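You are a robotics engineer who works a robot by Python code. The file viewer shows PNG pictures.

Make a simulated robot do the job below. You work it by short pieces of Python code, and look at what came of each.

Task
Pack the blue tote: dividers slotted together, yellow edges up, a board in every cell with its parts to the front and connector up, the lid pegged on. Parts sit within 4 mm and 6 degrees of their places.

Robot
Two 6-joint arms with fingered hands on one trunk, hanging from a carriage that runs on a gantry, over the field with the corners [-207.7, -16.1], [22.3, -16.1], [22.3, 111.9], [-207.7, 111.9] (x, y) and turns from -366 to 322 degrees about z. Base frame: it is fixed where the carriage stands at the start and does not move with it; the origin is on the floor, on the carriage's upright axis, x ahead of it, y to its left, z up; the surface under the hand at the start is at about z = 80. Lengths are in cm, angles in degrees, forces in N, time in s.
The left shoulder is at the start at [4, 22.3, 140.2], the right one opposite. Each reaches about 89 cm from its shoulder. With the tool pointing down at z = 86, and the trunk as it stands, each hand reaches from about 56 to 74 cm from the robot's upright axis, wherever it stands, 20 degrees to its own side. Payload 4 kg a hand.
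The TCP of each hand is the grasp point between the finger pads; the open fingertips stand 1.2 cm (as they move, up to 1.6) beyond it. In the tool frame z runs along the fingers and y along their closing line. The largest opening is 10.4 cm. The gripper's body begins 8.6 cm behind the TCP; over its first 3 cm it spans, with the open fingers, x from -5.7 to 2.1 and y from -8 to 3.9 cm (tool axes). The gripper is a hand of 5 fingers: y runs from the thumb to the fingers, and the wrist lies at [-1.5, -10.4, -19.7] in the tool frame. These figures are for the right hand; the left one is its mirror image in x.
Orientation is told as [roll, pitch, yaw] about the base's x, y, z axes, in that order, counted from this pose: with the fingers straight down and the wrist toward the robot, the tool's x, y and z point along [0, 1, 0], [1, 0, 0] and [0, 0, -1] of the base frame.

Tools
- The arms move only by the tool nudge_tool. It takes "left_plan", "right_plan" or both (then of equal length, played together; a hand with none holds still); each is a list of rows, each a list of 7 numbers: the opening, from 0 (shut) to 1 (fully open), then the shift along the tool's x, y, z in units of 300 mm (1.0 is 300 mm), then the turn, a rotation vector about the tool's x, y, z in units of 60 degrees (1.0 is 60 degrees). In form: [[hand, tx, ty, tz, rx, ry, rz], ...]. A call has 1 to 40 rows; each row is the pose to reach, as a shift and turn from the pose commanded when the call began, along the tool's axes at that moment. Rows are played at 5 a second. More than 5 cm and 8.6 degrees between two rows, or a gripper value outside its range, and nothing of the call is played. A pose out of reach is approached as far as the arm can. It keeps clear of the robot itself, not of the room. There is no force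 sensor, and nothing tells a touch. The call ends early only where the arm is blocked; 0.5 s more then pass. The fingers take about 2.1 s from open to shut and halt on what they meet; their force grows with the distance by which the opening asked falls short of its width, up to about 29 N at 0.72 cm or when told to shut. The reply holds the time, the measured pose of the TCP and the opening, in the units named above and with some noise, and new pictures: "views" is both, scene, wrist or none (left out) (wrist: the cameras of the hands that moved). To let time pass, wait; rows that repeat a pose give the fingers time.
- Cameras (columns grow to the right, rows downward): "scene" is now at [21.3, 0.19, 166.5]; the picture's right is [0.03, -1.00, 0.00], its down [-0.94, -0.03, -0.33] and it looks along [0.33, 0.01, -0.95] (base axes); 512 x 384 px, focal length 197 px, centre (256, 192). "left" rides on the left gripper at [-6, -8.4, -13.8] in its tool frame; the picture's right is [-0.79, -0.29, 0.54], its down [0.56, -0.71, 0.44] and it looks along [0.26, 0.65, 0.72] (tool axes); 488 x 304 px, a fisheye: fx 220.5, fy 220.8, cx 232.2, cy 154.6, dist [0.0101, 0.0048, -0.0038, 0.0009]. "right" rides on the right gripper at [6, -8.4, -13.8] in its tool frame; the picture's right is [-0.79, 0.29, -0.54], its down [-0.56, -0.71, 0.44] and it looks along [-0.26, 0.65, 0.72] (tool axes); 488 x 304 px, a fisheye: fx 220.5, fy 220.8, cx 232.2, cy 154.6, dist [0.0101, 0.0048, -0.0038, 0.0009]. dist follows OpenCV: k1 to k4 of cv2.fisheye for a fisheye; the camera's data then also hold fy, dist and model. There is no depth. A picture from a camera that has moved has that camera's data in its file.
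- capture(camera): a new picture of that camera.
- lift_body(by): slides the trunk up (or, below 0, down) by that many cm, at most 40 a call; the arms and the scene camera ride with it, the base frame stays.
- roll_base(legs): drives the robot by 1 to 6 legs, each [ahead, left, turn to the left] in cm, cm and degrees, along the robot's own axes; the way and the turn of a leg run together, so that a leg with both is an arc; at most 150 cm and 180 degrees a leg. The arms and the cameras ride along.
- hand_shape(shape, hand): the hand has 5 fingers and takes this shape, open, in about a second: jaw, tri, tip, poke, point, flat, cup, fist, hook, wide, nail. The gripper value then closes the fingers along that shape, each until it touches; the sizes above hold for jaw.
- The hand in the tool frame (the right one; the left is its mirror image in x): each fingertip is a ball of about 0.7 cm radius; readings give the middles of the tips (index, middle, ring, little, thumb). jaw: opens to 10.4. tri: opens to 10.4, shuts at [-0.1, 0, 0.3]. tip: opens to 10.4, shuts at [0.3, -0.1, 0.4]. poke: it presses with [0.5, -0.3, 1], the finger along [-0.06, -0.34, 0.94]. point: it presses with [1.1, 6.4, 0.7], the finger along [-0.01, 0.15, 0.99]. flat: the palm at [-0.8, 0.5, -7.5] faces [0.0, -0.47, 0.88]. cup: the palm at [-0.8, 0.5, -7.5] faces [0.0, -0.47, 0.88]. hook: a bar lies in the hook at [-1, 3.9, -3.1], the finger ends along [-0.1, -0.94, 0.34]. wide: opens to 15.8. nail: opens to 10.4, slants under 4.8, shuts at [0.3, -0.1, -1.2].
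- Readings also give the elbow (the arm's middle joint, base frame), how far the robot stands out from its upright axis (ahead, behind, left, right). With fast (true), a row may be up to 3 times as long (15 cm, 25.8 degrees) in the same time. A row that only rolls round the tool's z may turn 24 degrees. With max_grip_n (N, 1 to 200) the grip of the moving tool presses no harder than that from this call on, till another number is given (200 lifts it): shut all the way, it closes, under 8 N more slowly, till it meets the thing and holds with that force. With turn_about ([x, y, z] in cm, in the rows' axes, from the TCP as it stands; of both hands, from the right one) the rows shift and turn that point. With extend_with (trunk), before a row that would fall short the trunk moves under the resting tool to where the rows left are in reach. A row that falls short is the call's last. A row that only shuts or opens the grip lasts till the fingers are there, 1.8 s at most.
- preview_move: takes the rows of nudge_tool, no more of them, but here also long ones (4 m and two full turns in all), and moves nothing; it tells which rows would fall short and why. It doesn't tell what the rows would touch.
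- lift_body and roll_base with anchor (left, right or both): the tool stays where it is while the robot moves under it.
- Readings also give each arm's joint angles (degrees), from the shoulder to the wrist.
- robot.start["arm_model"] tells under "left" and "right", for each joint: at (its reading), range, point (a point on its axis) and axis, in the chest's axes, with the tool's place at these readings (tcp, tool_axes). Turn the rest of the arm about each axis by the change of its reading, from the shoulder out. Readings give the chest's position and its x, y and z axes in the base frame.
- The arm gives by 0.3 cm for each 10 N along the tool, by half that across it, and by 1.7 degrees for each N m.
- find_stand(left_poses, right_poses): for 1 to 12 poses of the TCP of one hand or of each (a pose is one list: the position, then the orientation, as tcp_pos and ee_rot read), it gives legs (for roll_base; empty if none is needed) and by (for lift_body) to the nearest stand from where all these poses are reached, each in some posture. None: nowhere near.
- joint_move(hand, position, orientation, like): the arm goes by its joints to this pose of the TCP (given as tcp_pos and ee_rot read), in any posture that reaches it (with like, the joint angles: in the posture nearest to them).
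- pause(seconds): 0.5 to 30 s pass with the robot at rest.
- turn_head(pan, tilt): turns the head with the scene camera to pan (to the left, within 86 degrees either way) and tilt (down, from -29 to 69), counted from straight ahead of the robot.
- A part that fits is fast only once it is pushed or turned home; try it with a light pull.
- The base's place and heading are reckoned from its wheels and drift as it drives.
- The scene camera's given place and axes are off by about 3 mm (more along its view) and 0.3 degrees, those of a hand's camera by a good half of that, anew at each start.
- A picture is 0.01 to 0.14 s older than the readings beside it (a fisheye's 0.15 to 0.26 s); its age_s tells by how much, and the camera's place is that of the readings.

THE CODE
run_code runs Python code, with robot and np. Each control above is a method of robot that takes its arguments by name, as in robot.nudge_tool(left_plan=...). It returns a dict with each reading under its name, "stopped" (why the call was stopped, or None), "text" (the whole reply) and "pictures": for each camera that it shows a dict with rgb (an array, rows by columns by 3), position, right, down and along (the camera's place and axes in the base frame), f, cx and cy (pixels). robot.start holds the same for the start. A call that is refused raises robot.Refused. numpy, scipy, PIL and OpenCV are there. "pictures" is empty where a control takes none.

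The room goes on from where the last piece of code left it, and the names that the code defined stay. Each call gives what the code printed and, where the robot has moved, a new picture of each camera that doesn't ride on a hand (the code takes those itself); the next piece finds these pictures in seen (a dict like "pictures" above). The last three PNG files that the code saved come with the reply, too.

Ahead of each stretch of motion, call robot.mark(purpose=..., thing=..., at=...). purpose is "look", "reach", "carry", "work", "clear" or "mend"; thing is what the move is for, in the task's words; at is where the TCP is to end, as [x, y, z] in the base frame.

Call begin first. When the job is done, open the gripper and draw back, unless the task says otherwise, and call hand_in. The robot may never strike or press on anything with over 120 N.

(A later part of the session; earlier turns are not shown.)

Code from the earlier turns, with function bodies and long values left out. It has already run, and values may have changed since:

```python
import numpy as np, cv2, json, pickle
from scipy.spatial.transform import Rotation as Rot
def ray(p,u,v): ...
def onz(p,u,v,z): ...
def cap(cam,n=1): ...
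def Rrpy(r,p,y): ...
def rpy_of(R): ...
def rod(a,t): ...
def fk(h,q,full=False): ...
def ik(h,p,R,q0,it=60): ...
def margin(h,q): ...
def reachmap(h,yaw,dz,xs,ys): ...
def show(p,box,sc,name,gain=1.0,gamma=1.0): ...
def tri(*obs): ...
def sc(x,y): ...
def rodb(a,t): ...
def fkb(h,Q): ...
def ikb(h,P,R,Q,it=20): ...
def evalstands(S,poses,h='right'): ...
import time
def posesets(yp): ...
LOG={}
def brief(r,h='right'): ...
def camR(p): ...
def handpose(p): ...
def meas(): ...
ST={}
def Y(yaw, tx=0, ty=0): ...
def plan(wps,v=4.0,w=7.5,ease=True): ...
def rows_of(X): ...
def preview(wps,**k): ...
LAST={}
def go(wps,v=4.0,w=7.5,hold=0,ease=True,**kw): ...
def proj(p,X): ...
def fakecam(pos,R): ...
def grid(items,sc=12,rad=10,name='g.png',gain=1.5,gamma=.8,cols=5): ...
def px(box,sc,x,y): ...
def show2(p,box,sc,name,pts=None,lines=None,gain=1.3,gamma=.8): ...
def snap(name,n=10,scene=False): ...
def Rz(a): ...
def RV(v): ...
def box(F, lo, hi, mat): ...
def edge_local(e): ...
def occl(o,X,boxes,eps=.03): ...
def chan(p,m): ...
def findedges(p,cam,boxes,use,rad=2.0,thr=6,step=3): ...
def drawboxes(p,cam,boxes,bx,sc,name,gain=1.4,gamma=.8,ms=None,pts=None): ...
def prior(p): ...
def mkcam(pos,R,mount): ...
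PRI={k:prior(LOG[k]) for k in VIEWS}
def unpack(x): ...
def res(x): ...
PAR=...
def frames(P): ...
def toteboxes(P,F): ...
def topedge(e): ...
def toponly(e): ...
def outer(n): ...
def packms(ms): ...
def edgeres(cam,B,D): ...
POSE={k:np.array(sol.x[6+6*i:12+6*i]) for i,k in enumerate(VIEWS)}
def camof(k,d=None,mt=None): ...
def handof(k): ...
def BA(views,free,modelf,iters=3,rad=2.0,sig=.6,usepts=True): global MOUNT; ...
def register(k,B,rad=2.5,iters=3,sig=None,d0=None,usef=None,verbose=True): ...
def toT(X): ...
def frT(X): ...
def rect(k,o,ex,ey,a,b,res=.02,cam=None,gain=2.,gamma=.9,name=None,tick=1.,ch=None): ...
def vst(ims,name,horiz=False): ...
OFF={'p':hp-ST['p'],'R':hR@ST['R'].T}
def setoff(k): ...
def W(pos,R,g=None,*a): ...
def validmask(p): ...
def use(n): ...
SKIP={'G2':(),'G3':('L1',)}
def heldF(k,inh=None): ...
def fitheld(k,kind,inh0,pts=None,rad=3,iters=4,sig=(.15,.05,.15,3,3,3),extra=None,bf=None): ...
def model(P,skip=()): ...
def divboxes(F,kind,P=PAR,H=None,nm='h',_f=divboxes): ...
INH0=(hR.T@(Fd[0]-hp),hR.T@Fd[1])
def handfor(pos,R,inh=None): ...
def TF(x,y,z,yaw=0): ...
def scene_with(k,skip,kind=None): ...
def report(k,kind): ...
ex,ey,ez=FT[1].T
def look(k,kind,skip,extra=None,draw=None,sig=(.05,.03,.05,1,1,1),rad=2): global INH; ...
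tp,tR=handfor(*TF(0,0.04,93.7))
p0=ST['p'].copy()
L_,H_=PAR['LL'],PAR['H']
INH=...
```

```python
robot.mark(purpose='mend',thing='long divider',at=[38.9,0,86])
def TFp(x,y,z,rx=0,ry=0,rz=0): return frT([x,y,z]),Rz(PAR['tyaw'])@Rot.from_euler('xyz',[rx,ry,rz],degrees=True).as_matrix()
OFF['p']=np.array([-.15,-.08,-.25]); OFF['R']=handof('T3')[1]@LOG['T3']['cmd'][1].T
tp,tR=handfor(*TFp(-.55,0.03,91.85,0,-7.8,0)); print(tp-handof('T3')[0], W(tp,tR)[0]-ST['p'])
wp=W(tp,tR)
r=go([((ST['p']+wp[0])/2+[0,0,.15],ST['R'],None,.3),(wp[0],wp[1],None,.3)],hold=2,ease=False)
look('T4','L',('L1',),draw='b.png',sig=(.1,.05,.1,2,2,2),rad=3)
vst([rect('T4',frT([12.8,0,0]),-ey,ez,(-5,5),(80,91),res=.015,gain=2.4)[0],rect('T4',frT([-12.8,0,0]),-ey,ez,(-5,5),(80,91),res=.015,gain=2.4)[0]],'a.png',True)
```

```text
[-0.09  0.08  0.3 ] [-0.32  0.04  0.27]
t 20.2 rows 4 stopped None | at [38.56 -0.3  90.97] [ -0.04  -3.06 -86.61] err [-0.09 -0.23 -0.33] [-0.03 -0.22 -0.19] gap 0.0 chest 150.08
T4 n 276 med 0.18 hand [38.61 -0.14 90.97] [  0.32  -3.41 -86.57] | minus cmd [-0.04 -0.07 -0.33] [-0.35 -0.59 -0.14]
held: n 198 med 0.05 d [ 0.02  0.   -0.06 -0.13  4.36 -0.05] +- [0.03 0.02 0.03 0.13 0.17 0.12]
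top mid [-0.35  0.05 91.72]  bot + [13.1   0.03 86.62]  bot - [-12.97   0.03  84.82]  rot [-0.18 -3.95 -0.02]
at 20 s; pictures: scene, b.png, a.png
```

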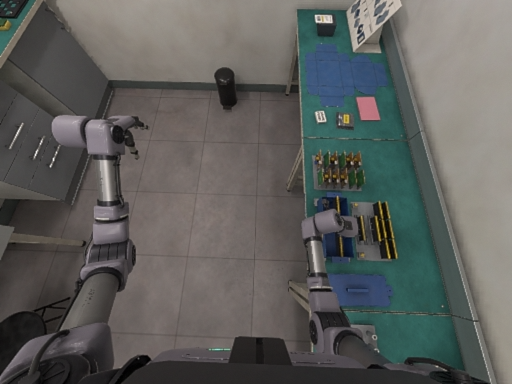

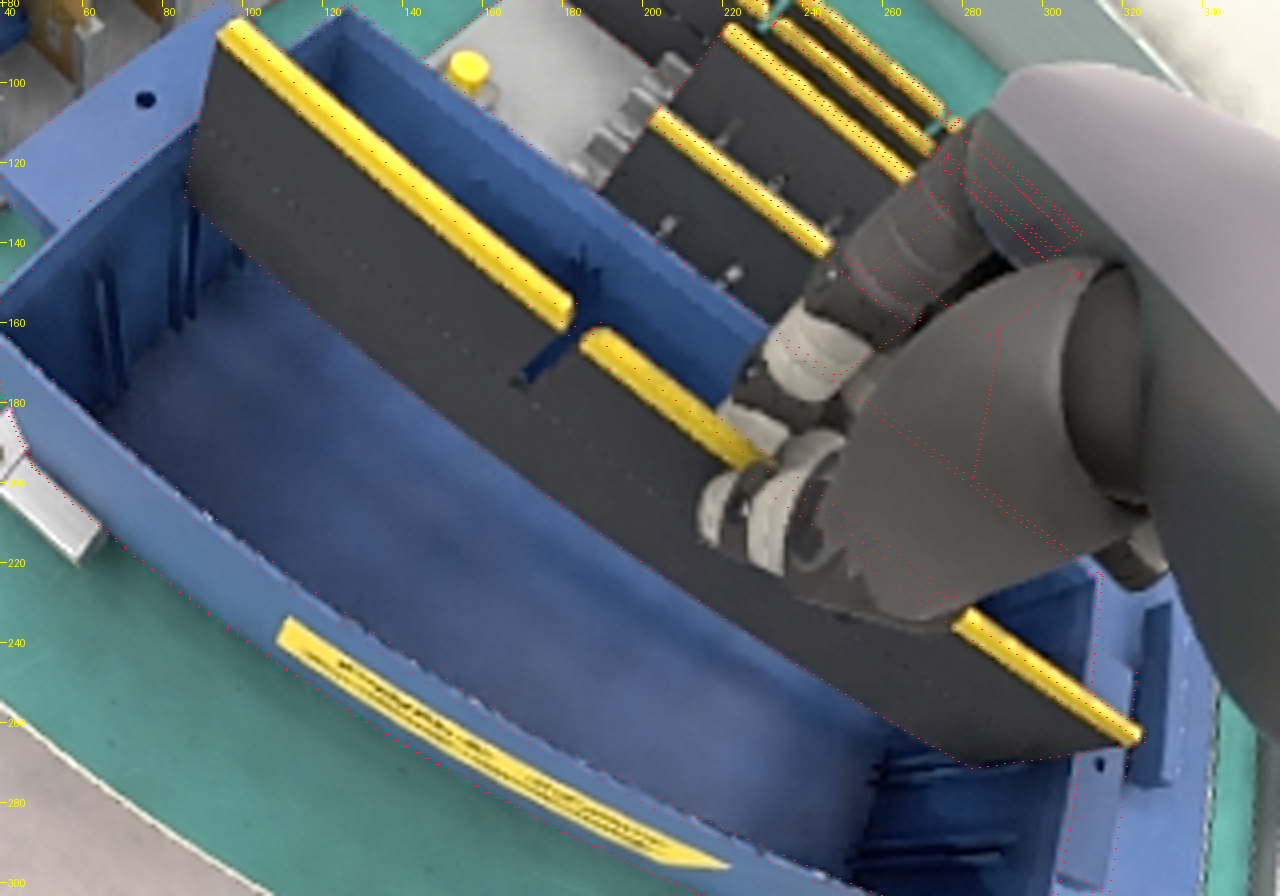

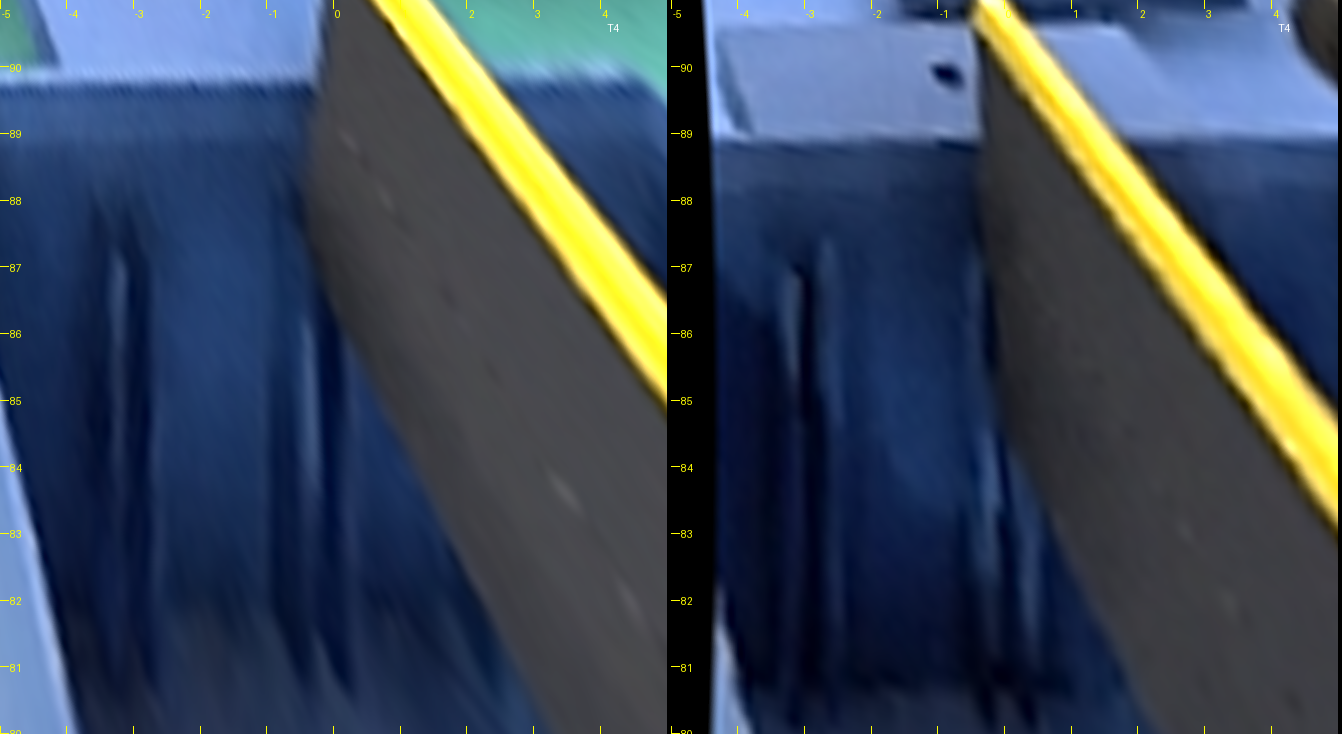

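```python
robot.mark(purpose='carry',thing='long divider',at=[38.9,0,86])
OFF['p']=np.array([-.04,-.07,-.28])
w1=W(*handfor(*TFp(-.1,0.03,90.3,0,-.8,0))); w2=W(*handfor(*TFp(-.03,0.03,86.8,0,0,0)))
r=go([(w1[0],w1[1],None,.7),(w2[0],w2[1],None,1.0)],hold=2,ease=False)
look('T5','L',('L1',),draw='b.png',sig=(.1,.05,.1,2,2,2),rad=3)
```

```text
t 21.9 rows 8 stopped None | at [38.98 -0.18 86.25] [ -4.18  -2.41 -86.28] err [ 0.05 -0.09 -0.08] [ 0.19  0.01 -0.12] gap 0.0 chest 150.08
T5 n 310 med 0.20 hand [39.02 -0.39 85.92] [ -4.09  -3.1  -86.54] | minus cmd [ 0.1  -0.31 -0.4 ] [-0.49 -0.12 -0.37]
held: n 171 med 0.07 d [-0.07 -0.04 -0.1   0.02  0.42 -0.  ] +- [0.03 0.03 0.04 0.18 0.23 0.17]
top mid [ 0.05 -0.24 86.58]  bot + [13.02 -0.31 80.36]  bot - [-13.11  -0.2   80.76]  rot [-0.12  0.89 -0.24]
at 22 s; pictures: scene, b.png
```

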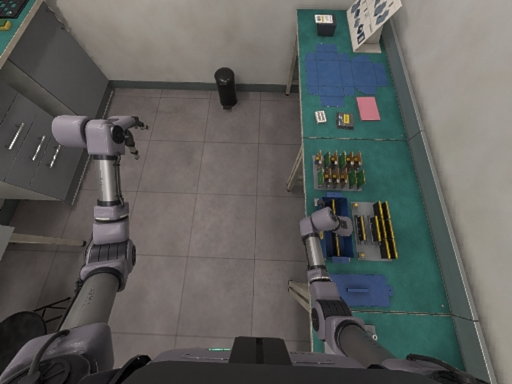

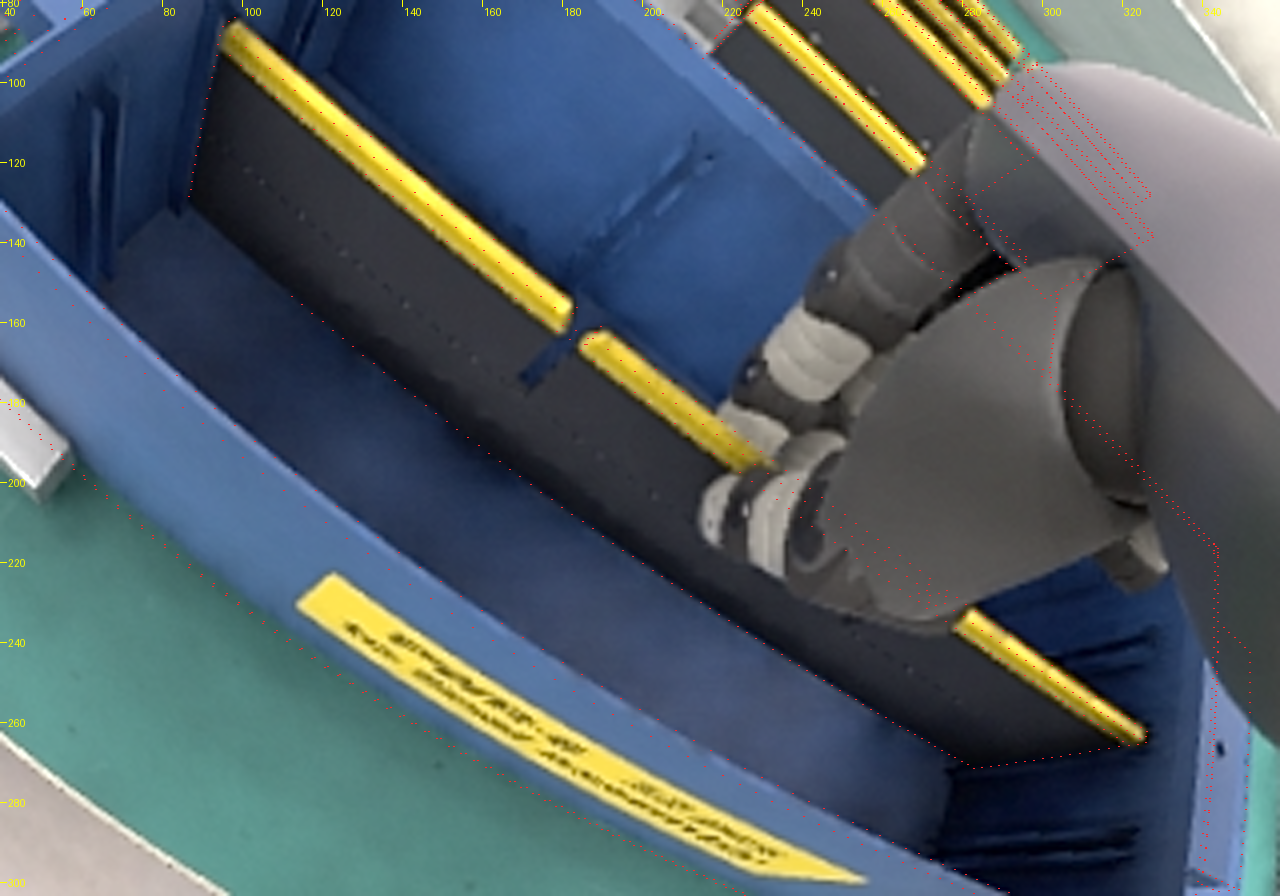

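```python
PAR.update(z0=80.15,rimw=.15,labx=0.,labh=5.4,labz=86.2,labv=.9,hole=14.7,tabh=.6)
FT=frames(PAR)[0]; ex,ey,ez=FT[1].T
vst([rect(k,frT([0,PAR['Ly'],0]),-ex,ez,(-15,15),(79,90),res=.025,gain=1.3)[0] for k in('T1','T4','T5')],'a.png')
vst([rect(k,frT([0,0,PAR['zr']]),ex,ey,(-17,17),(-8,8),res=.03,gain=1.8)[0] for k in('W2','T4','T5')],'b.png')
```

```text
at 22 s; pictures: a.png, b.png
```

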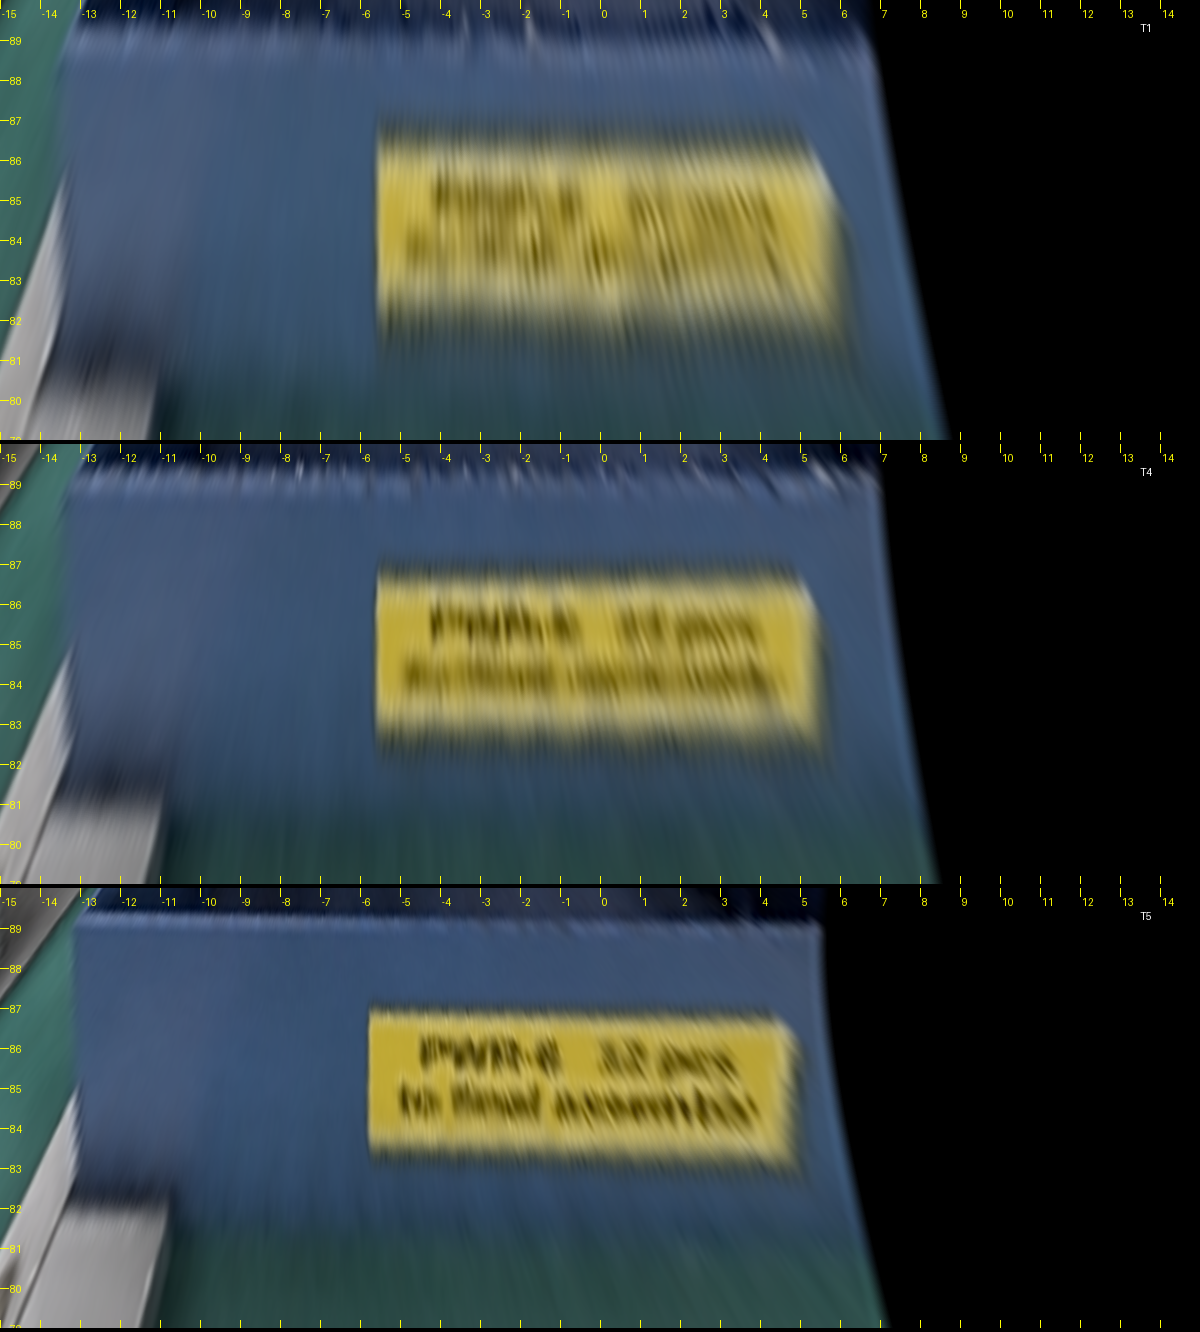

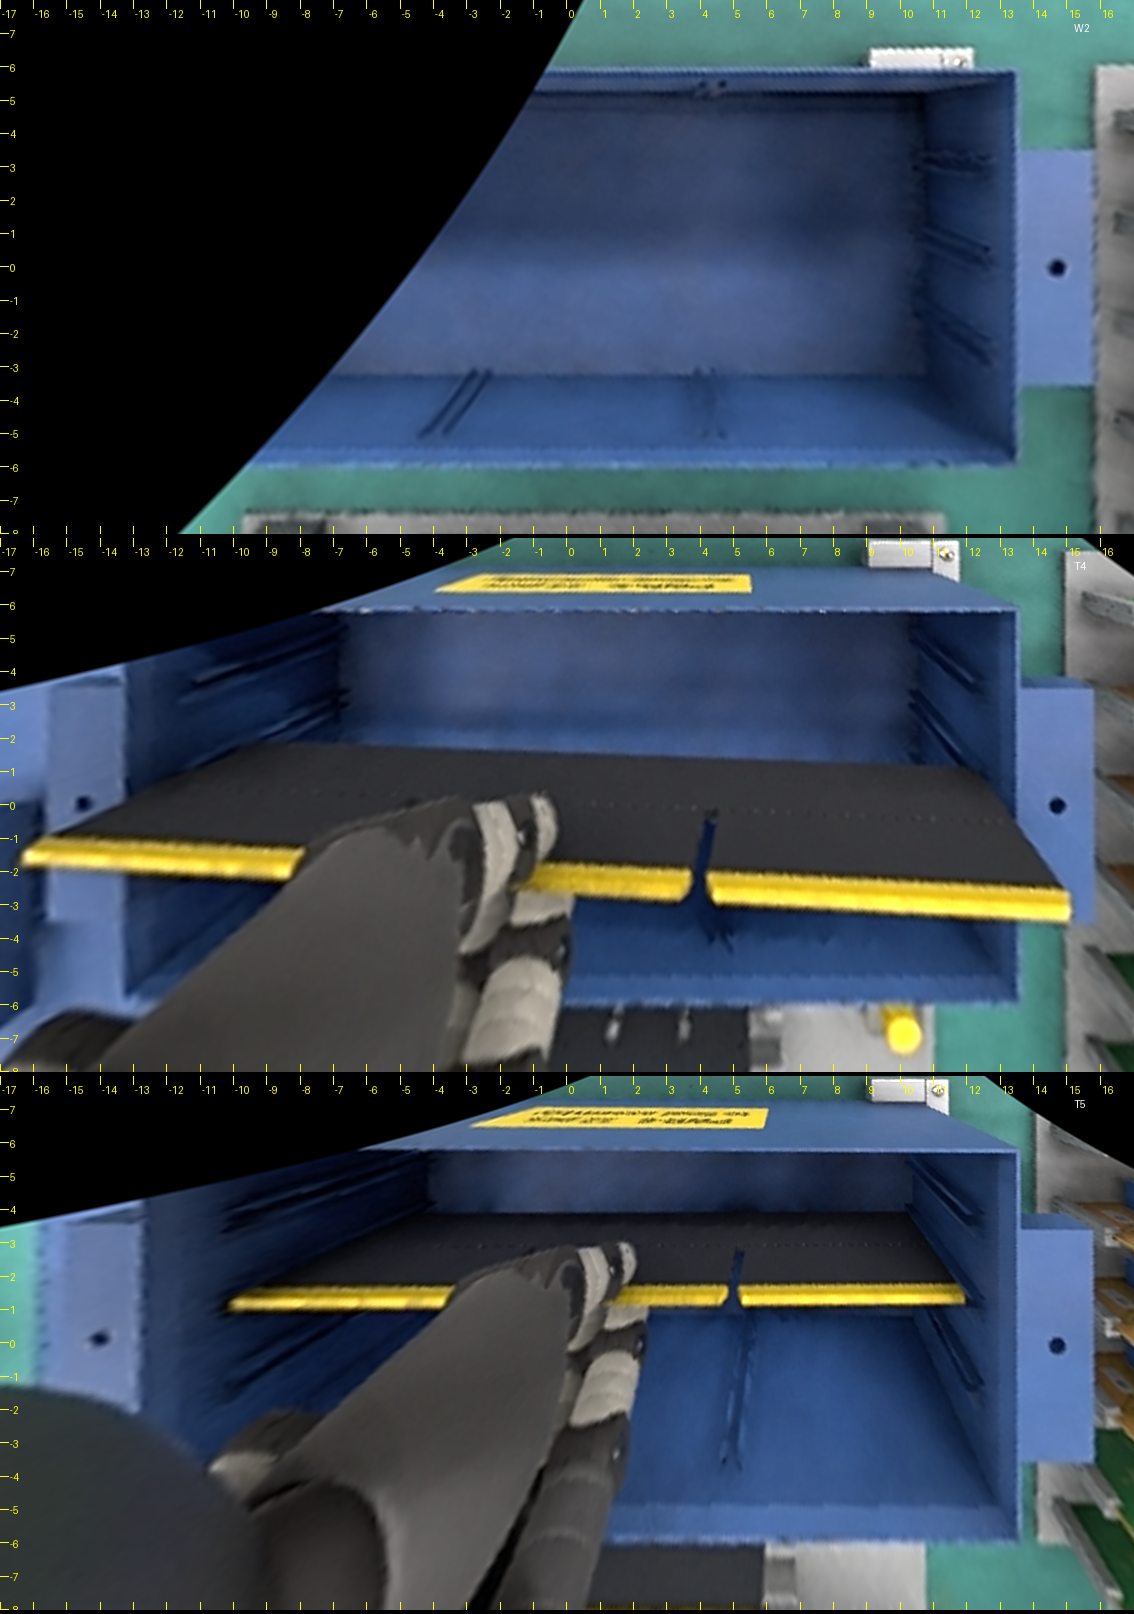

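```python
PAR.update(z0=80.3,rimw=.13,labx=0.,labh=5.5,labz=84.7,labv=1.8,hole=14.7,holer=.22,Lx=13.6,Ly=5.98)
def toteboxes(P,F):
    B={};Lx,Ly,zr=P['Lx'],P['Ly'],P['zr'];t=P['rimw'];z0=P['z0'];e=.002
    B['tF']=box(F,[-Lx,Ly-t,z0],[Lx,Ly,zr],'blue');B['tB']=box(F,[-Lx,-Ly,z0],[Lx,-Ly+t,zr],'blue')
    B['tR']=box(F,[Lx-t,-Ly,z0],[Lx,Ly,zr],'blue');B['tL']=box(F,[-Lx,-Ly,z0],[-Lx+t,Ly,zr],'blue')
    B['tabR']=box(F,[Lx,-P['taby'],zr-P['tabh']],[Lx+P['tabx'],P['taby'],zr],'blue')
    B['tabL']=box(F,[-Lx-P['tabx'],-P['taby'],zr-P['tabh']],[-Lx,P['taby'],zr],'blue')
    B['floor']=box(F,[-Lx,-Ly,z0],[Lx,Ly,z0+.2],'blue')
    B['iR']=box(F,[Lx-t,-P['taby']+.2,zr],[Lx+.5,P['taby']-.2,zr+e],'lum'); B['iL']=box(F,[-Lx-.5,-P['taby']+.2,zr],[-Lx+t,P['taby']-.2,zr+e],'lum')
    B['iF']=box(F,[-Lx+.5,Ly-t,zr],[Lx-.5,Ly,zr+e],'lum')
    r=P['holer']
    for n,s in(('oR',1),('oL',-1)): B[n]=box(F,[s*P['hole']-r,-r,zr],[s*P['hole']+r,r,zr+e],'dark')
    B['label']=box(F,[P['labx']-P['labh'],Ly+.01,P['labz']-P['labv']],[P['labx']+P['labh'],Ly+.012,P['labz']+P['labv']],'yellow')
    return B
def side(ax,sg):
    def f(e):
        m,d,b,c=edge_local(e); return m[ax]==sg and e[0]!=2
    return f
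def notvert(e): return e[0]!=2
def tabedge(s):
    def f(e):
        m,d,b,c=edge_local(e); return m[2]>0 and m[0]!=-s
    return f
def use(n):
    if n[0]=='y' or n=='label': return True
    if n in('tF','tB','tR','tL'): return outer(n)
    if n=='tabR': return tabedge(1)
    if n=='tabL': return tabedge(-1)
    if n in('rack','brack'): return toponly
    if n=='iR': return side(0,-1)
    if n=='iL': return side(0,1)
    if n=='iF': return side(1,-1)
    if n in('oR','oL'): return notvert
    if n=='dh': return lambda e: not toponly(e)
    return False
HELD={}
for k in('T1','T2','T3','T4','T5'): SKIP[k]=('L1',)
SKIP['G3']=('L1','L2','S2')
# held divider only as an occluder
inhk={}
inhk['T5']=INH
inhk['T4']=fitheld('T4','L',INH,rad=2.5,sig=(.1,.05,.1,2,2,2))
inhk['T1']=fitheld('T1','L',(INH0[0],INH0[1]@RV([3.9,-.4,-2.3])),rad=2.5); inhk['T2']=inhk['T1']
for k in inhk:
    F=heldF(k,inhk[k]); HELD[k]={'occ':box(F,[-13.4,-.4,-6.3],[13.4,.4,.3],'dark')}
def modelk(P,k):
    B=model(P,SKIP.get(k,())); B.update(HELD.get(k,{})); return B
POSE['T5']=np.zeros(6)
for k in('T1','T2','T4','T5'): register(k,modelk(PAR,k),rad=3)
VIEWS=['PR0','A1_r','W1','W2','W3b','G1','G3','T1','T2','T4','T5']
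FREE=[k for k in PAR if k not in('tabh','S1x','bhx','H','z0','labx')]
t=time.time(); BA(VIEWS,FREE,modelk,iters=2,rad=2); print(time.time()-t)
for k,nm in(('T5','a.png'),('T2','b.png')):
    B=modelk(PAR,k); drawboxes(LOG[k],camof(k),B,(40,40,380,304),4,nm,ms=findedges(LOG[k],camof(k),B,use))
```

```text
held: n 197 med 0.05 d [ 0.09  0.01  0.07  0.07 -0.32 -0.07] +- [0.02 0.02 0.03 0.13 0.16 0.11]
held: n 194 med 0.06 d [-0.04 -0.01  0.14  0.18 -0.   -0.05] +- [0.03 0.02 0.03 0.14 0.15 0.11]
T1 n 397 med 0.17 hand [38.89 -0.42 94.18] [ -0.59  -3.74 -87.98] | minus cmd [-0.02 -0.27 -0.28] [-0.07 -0.05 -0.14]
T2 n 435 med 0.22 hand [38.9   0.03 92.87] [ -0.68  -4.29 -87.47] | minus cmd [-0.04 -0.07 -0.36] [-0.16  0.07 -0.09]
T4 n 459 med 0.21 hand [38.61 -0.13 91.  ] [  0.13  -3.41 -86.46] | minus cmd [-0.04 -0.06 -0.3 ] [-0.37 -0.41 -0.04]
T5 n 527 med 0.20 hand [38.91 -0.27 86.09] [ -4.35  -2.87 -86.24] | minus cmd [-0.01 -0.18 -0.24] [-0.28  0.14 -0.09]
{'PR0': (298, 0.19), 'A1_r': (87, 0.12), 'W1': (235, 0.22), 'W2': (332, 0.09), 'W3b': (408, 0.12), 'G1': (398, 0.07), 'G3': (180, 0.09), 'T1': (416, 0.13), 'T2': (437, 0.13), 'T4': (463, 0.12), 'T5': (534, 0.09)}
mount [ 0.06  0.02  0.03 -0.1  -0.12  0.16] +- [0.07 0.07 0.16 0.11 0.1  0.12]
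PR0 [ 0.06  0.15 -0.06  0.04  0.1   0.07]
A1_r [ 0.    0.03  0.02 -0.05 -0.01  0.01]
W1 [-0.02 -0.05  0.07 -0.18  0.01  0.02]
W2 [ 0.14  0.2   0.18 -0.26 -0.05  0.87]
W3b [ 0.05  0.03  0.03  0.19  0.02 -0.03]
G1 [-0.02  0.01 -0.    0.16 -0.05  0.12]
G3 [0.02 0.02 0.   0.1  0.03 0.01]
T1 [ 0.   -0.11  0.03 -0.07  0.01 -0.12]
T2 [-0.01  0.   -0.07 -0.09  0.01 -0.14]
T4 [ 0.01  0.05  0.   -0.1  -0.36  0.01]
T5 [-0.04 -0.02 -0.06 -0.04 -0.03 -0.04]
tx 39.06(0.07), ty -0.02(0.07), tyaw -0.09(0.15), Lx 13.45(0.05), Ly 5.95(0.02), zr 88.70(0.17), tabx 2.18(0.01), taby 3.50(0.03), rx 39.02(0.09), ry -19.07(0.10), ryaw 0.07(0.16), rhx 13.97(0.05), rhy 7.80(0.03), rz 80.59(0.18), dt 0.15(0.00), dband 0.56(0.01), dz 86.63(0.17), LL 12.91(0.05), SL 5.57(0.03), L1x 0.01(0.03), L1y 3.20(0.03), L2x -0.00(0.03), L2y -3.16(0.03), L3x -0.02(0.03), L3y -6.34(0.04), S1y 6.43(0.04), S2x 0.01(0.03), S2y -0.03(0.03), slot 4.47(0.03), slw 0.29(0.01), bx 68.85(0.15), by -5.55(0.11), byaw -0.04(0.22), bhy 12.17(0.04), rimw 0.15(0.01), labh 5.46(0.03), labz 84.78(0.18), labv 1.86(0.02), hole 14.53(0.05), holer 0.23(0.01)
38.50958180427551
at 22 s; pictures: a.png, b.png
```

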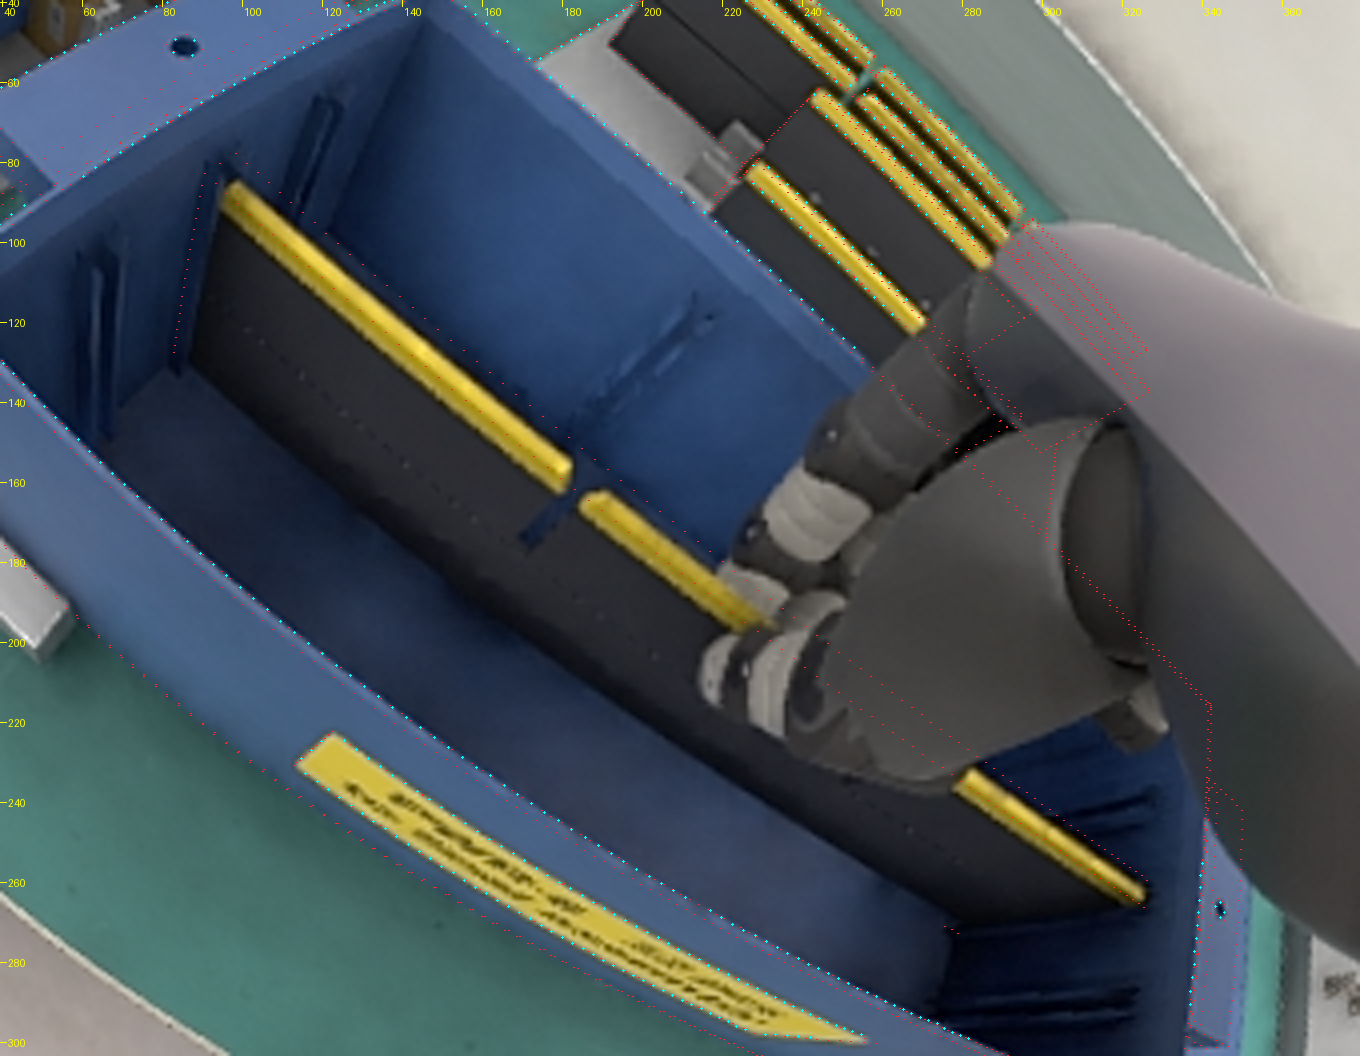

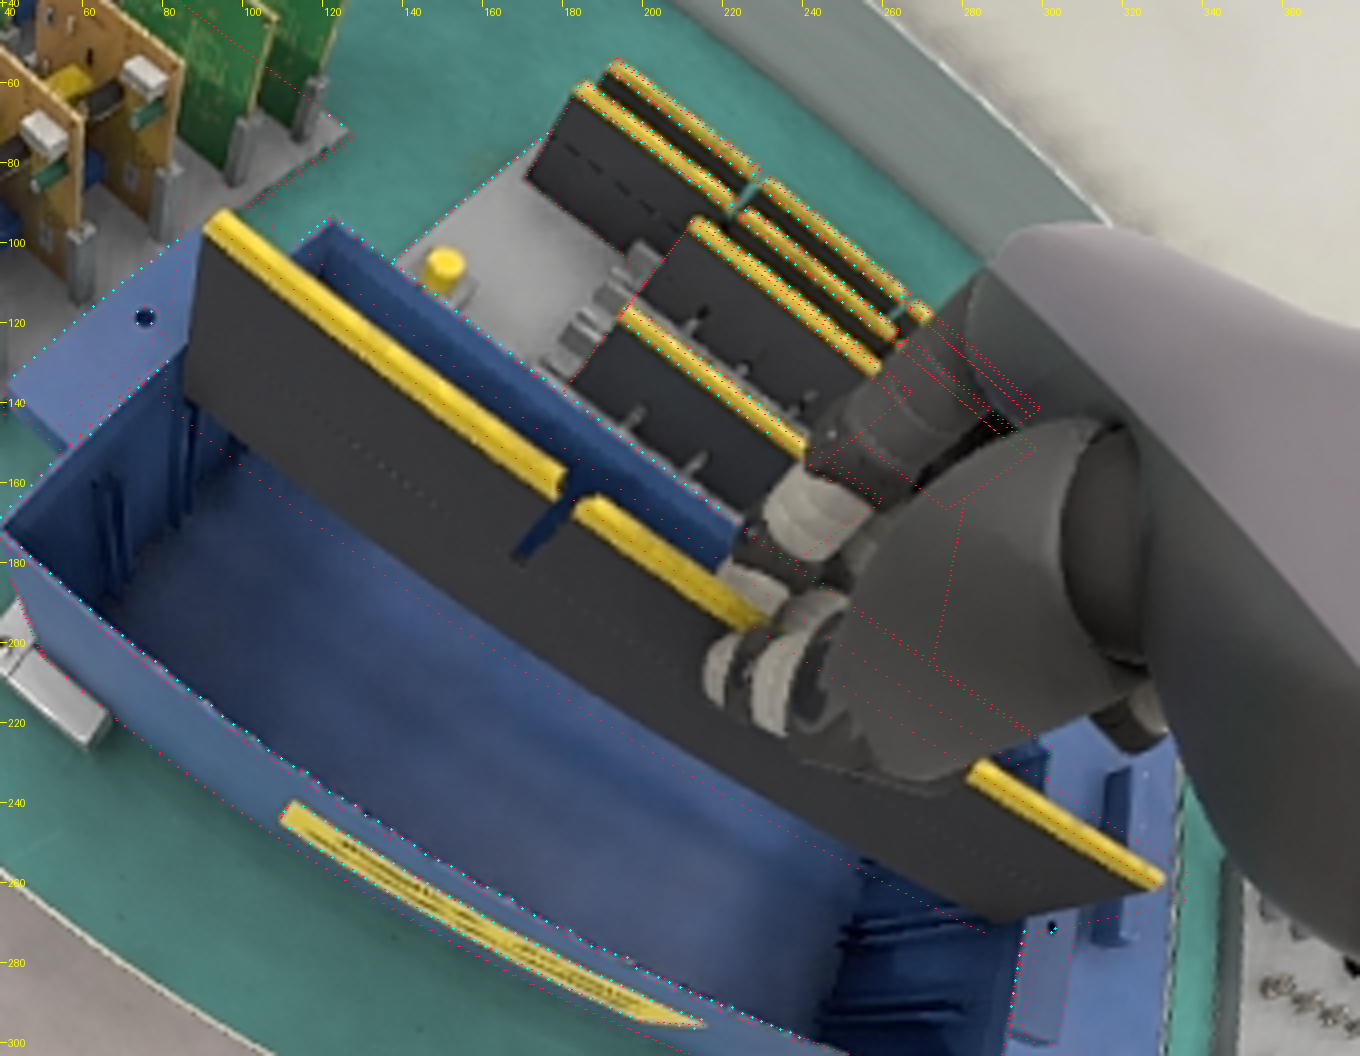

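```python
PAR['H']=PAR['dz']-PAR['rz']; PAR['z0']=80.45
for k in('T2','T4','T5'):
    INH=inhk[k]=fitheld(k,'L',inhk[k],rad=2,sig=(.1,.1,.15,2,2,2)); report(k,'L'); print(INH[0])
FT=frames(PAR)[0]; ex,ey,ez=FT[1].T
vst([rect('T5',frT([12.62,0,0]),-ey,ez,(-5,5),(80,91),res=.015,gain=2.4)[0],rect('T5',frT([-12.62,0,0]),-ey,ez,(-5,5),(80,91),res=.015,gain=2.4)[0]],'a.png',True)
vst([rect(k,frT([0,-5.2,0]),-ex,ez,(-8,8),(80,90),res=.02,gain=2.2)[0] for k in('W2','T5')],'b.png')
```

```text
held: n 189 med 0.09 d [ 0.14  0.08  0.14 -0.21 -0.01 -0.14] +- [0.03 0.02 0.03 0.15 0.17 0.12]
top mid [-0.05  0.2  93.83]  bot + [12.86  0.24 87.78]  bot - [-12.97   0.16  87.79]  rot [-0.03  0.03  0.17]
[ 0.11 -0.1  -0.88]
held: n 196 med 0.07 d [ 0.15  0.07  0.13 -0.23  0.08 -0.17] +- [0.02 0.03 0.04 0.14 0.17 0.12]
top mid [-0.35  0.07 91.95]  bot + [12.92  0.04 86.77]  bot - [-12.85   0.08  85.09]  rot [-0.09 -3.72 -0.09]
[ 0.11 -0.12 -0.86]
held: n 176 med 0.05 d [ 0.16 -0.    0.02  0.    0.01 -0.12] +- [0.03 0.03 0.04 0.16 0.2  0.14]
top mid [-0.08 -0.14 86.91]  bot + [12.72 -0.08 80.65]  bot - [-13.1   -0.11  81.11]  rot [0.42 1.01 0.05]
[ 0.03 -0.04 -0.69]
at 22 s; pictures: a.png, b.png
```

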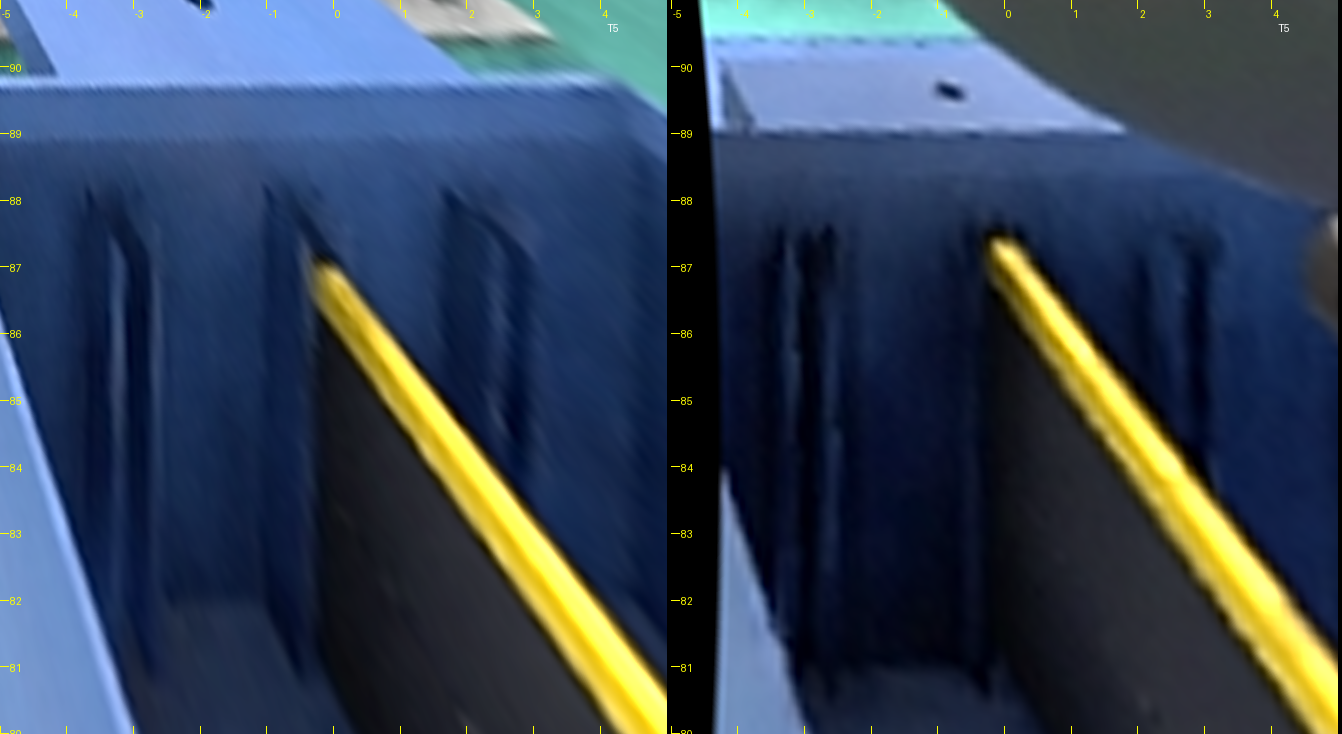

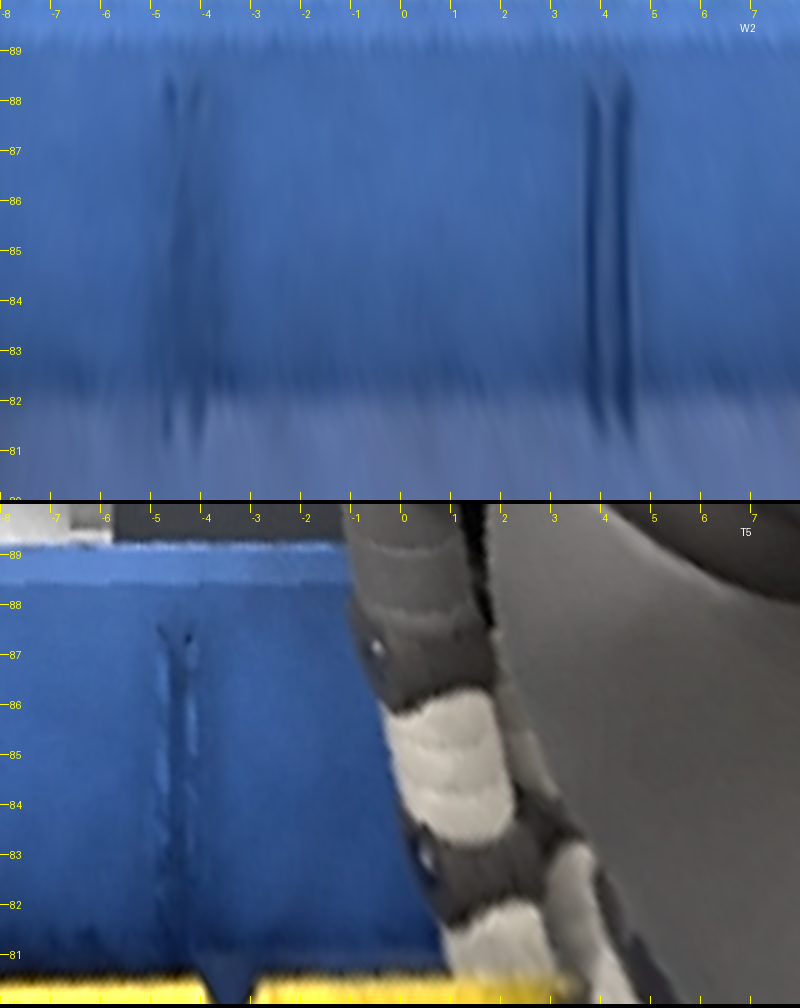

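```python
INHEQ=(np.array([0.05,-.07,-.75]),inhk['T2'][1])
def RF(k): FR=frames(PAR)[1]; return FR[0]+FR[1]@[PAR[k+'x'],PAR[k+'y'],PAR['dz']],FR[1]
OFF['p']=np.array([0,-.05,-.2]); OFF['R']=RV([-.1,-.1,-.05])
gp,gR=handfor(*RF('L2'),inh=INHEQ); print(gp,rpy_of(gR))
robot.mark(purpose='clear',thing='long divider',at=[39,0,91.5])
p0=ST['p'].copy()
r=go([(p0,ST['R'],.13)])
robot.mark(purpose='reach',thing='long divider',at=list(map(float,gp)))
r=go([(p0+[0,0,3],ST['R'],.14,2.5),W([39,-3,91.8],gR,.15),W(gp+[0,2.5,5.5],gR,.16),W(gp+[0,0,2.6],gR,.16,3),W(gp,gR,.16,2)],hold=2)
GONE=['L1']; PLACED={'mid':(0,0,0,'L')}
def placed(P=None):
    P=P or PAR; B={}; F=frames(P)[0]
    for n,(x,y,yaw,kind) in PLACED.items(): B.update(divboxes((F[0]+F[1]@[x,y,P.get('pz',86.7)],F[1]@Rz(yaw)),kind,P,nm='P'+n))
    return B
p=snap('G4',n=6,scene=True); register('G4',model(PAR,GONE)); setoff('G4')
print('divider in hand frame',handof('G4')[1].T@(RF('L2')[0]-handof('G4')[0]))
B=model(PAR,GONE); drawboxes(p,camof('G4'),B,(40,60,360,304),4,'b.png')
```

```text
[ 38.97 -22.35  85.88] [ -0.47  -4.04 -87.55]
t 23.4 rows 1 stopped None | at [38.97 -0.5  86.33] [ -4.09  -2.52 -86.27] err [ 0.05 -0.42 -0.  ] [ 0.08 -0.09 -0.1 ] gap 1.43 chest 150.08
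t 26.2 rows 12 stopped None | at [ 38.87 -22.61  86.29] [ -0.57  -4.67 -87.31] err [-0.11 -0.31  0.21] [-0.74 -0.03  0.18] gap 1.6 chest 150.09
G4 n 210 med 0.08 hand [ 39.01 -22.55  86.32] [ -0.67  -4.45 -87.33] | minus cmd [ 0.04 -0.25  0.24] [-0.52  0.08  0.15]
divider in hand frame [ 0.02 -0.3  -0.33]
at 26 s; pictures: scene, b.png
```

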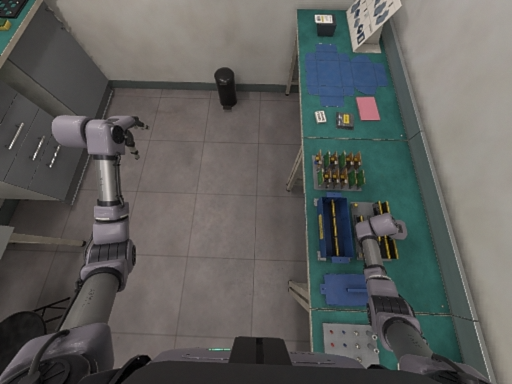

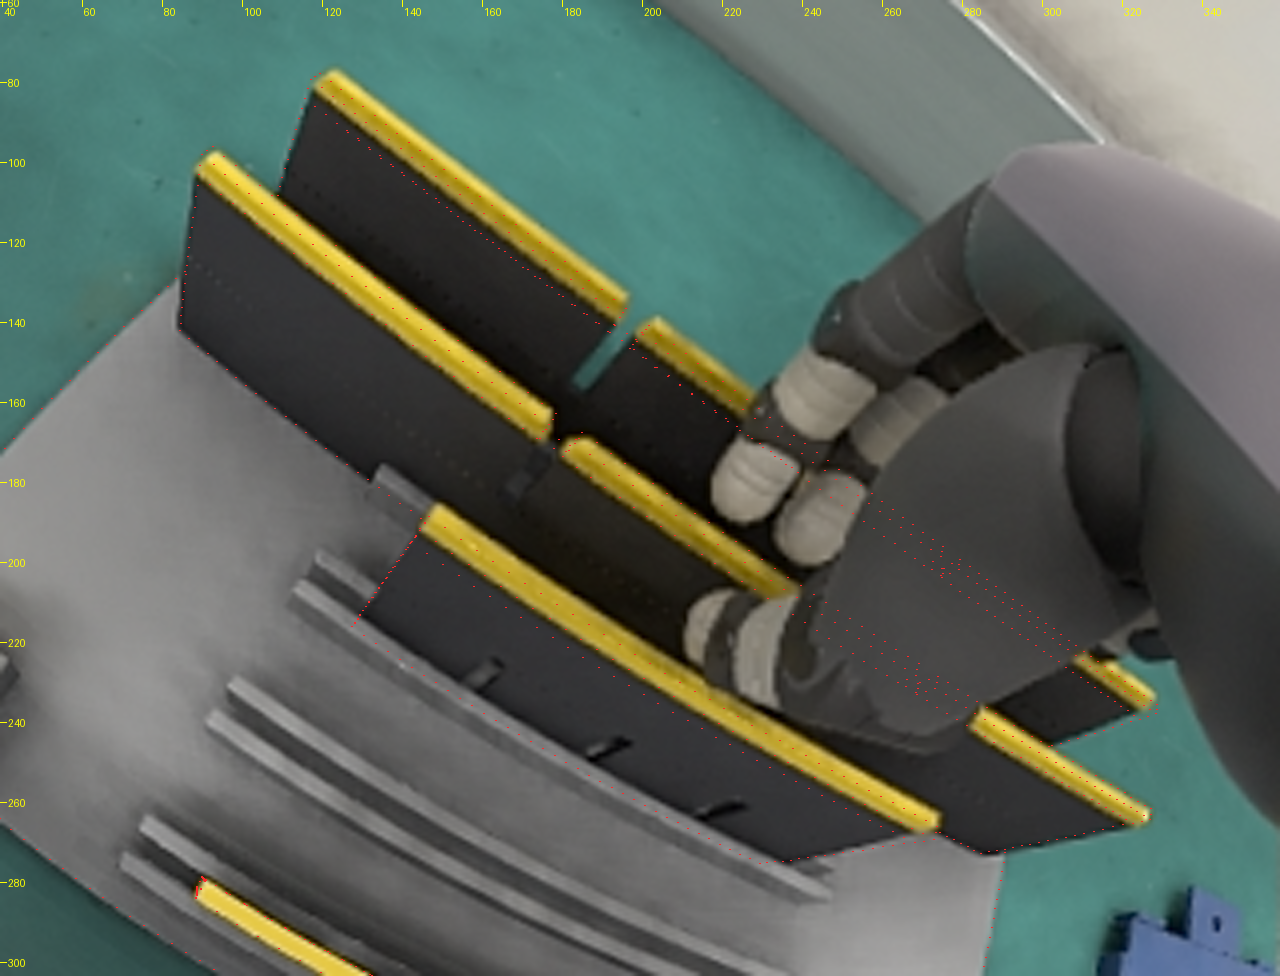

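```python
B=model(PAR,GONE)
ms=findedges(LOG['G4'],camof('G4'),B,use,rad=5)
D=packms(ms)
for n in D:
    e=edgeres(camof('G4'),B,{n:D[n]}); up=D[n][:,6]<0
    print(n,len(e),'far edge',np.median(e[up]).round(2) if up.any() else None,'near edge',np.median(e[~up]).round(2) if (~up).any() else None)
print(LAST['r']['right_fingertips'],LAST['r']['right_joint angles'])
drawboxes(p,camof('G4'),B,(0,0,488,304),3,'b.png',ms=ms)
```

```text
rack 52 far edge 0.05 near edge 0.05
brack 1 far edge -0.27 near edge None
yL20 31 far edge 0.39 near edge -0.24
yL21 24 far edge -0.01 near edge -0.11
yL22 73 far edge -0.04 near edge 0.06
yL30 10 far edge -2.18 near edge 2.41
yL31 18 far edge -3.04 near edge 3.18
yL32 65 far edge -3.26 near edge 3.4
yS10 19 far edge -0.04 near edge -0.08
yS20 89 far edge -3.74 near edge 3.53
[[0.74, 1.51, 0.38], [-1.02, 1.41, 0.25], [-2.57, -0.68, -5.6], [-4.13, -0.98, -6.18], [0.01, -1.6, 0.3]] [2.9, 20.2, 0.0, 57.0, -24.9, -60.5, 99.1]
at 26 s; pictures: b.png
```

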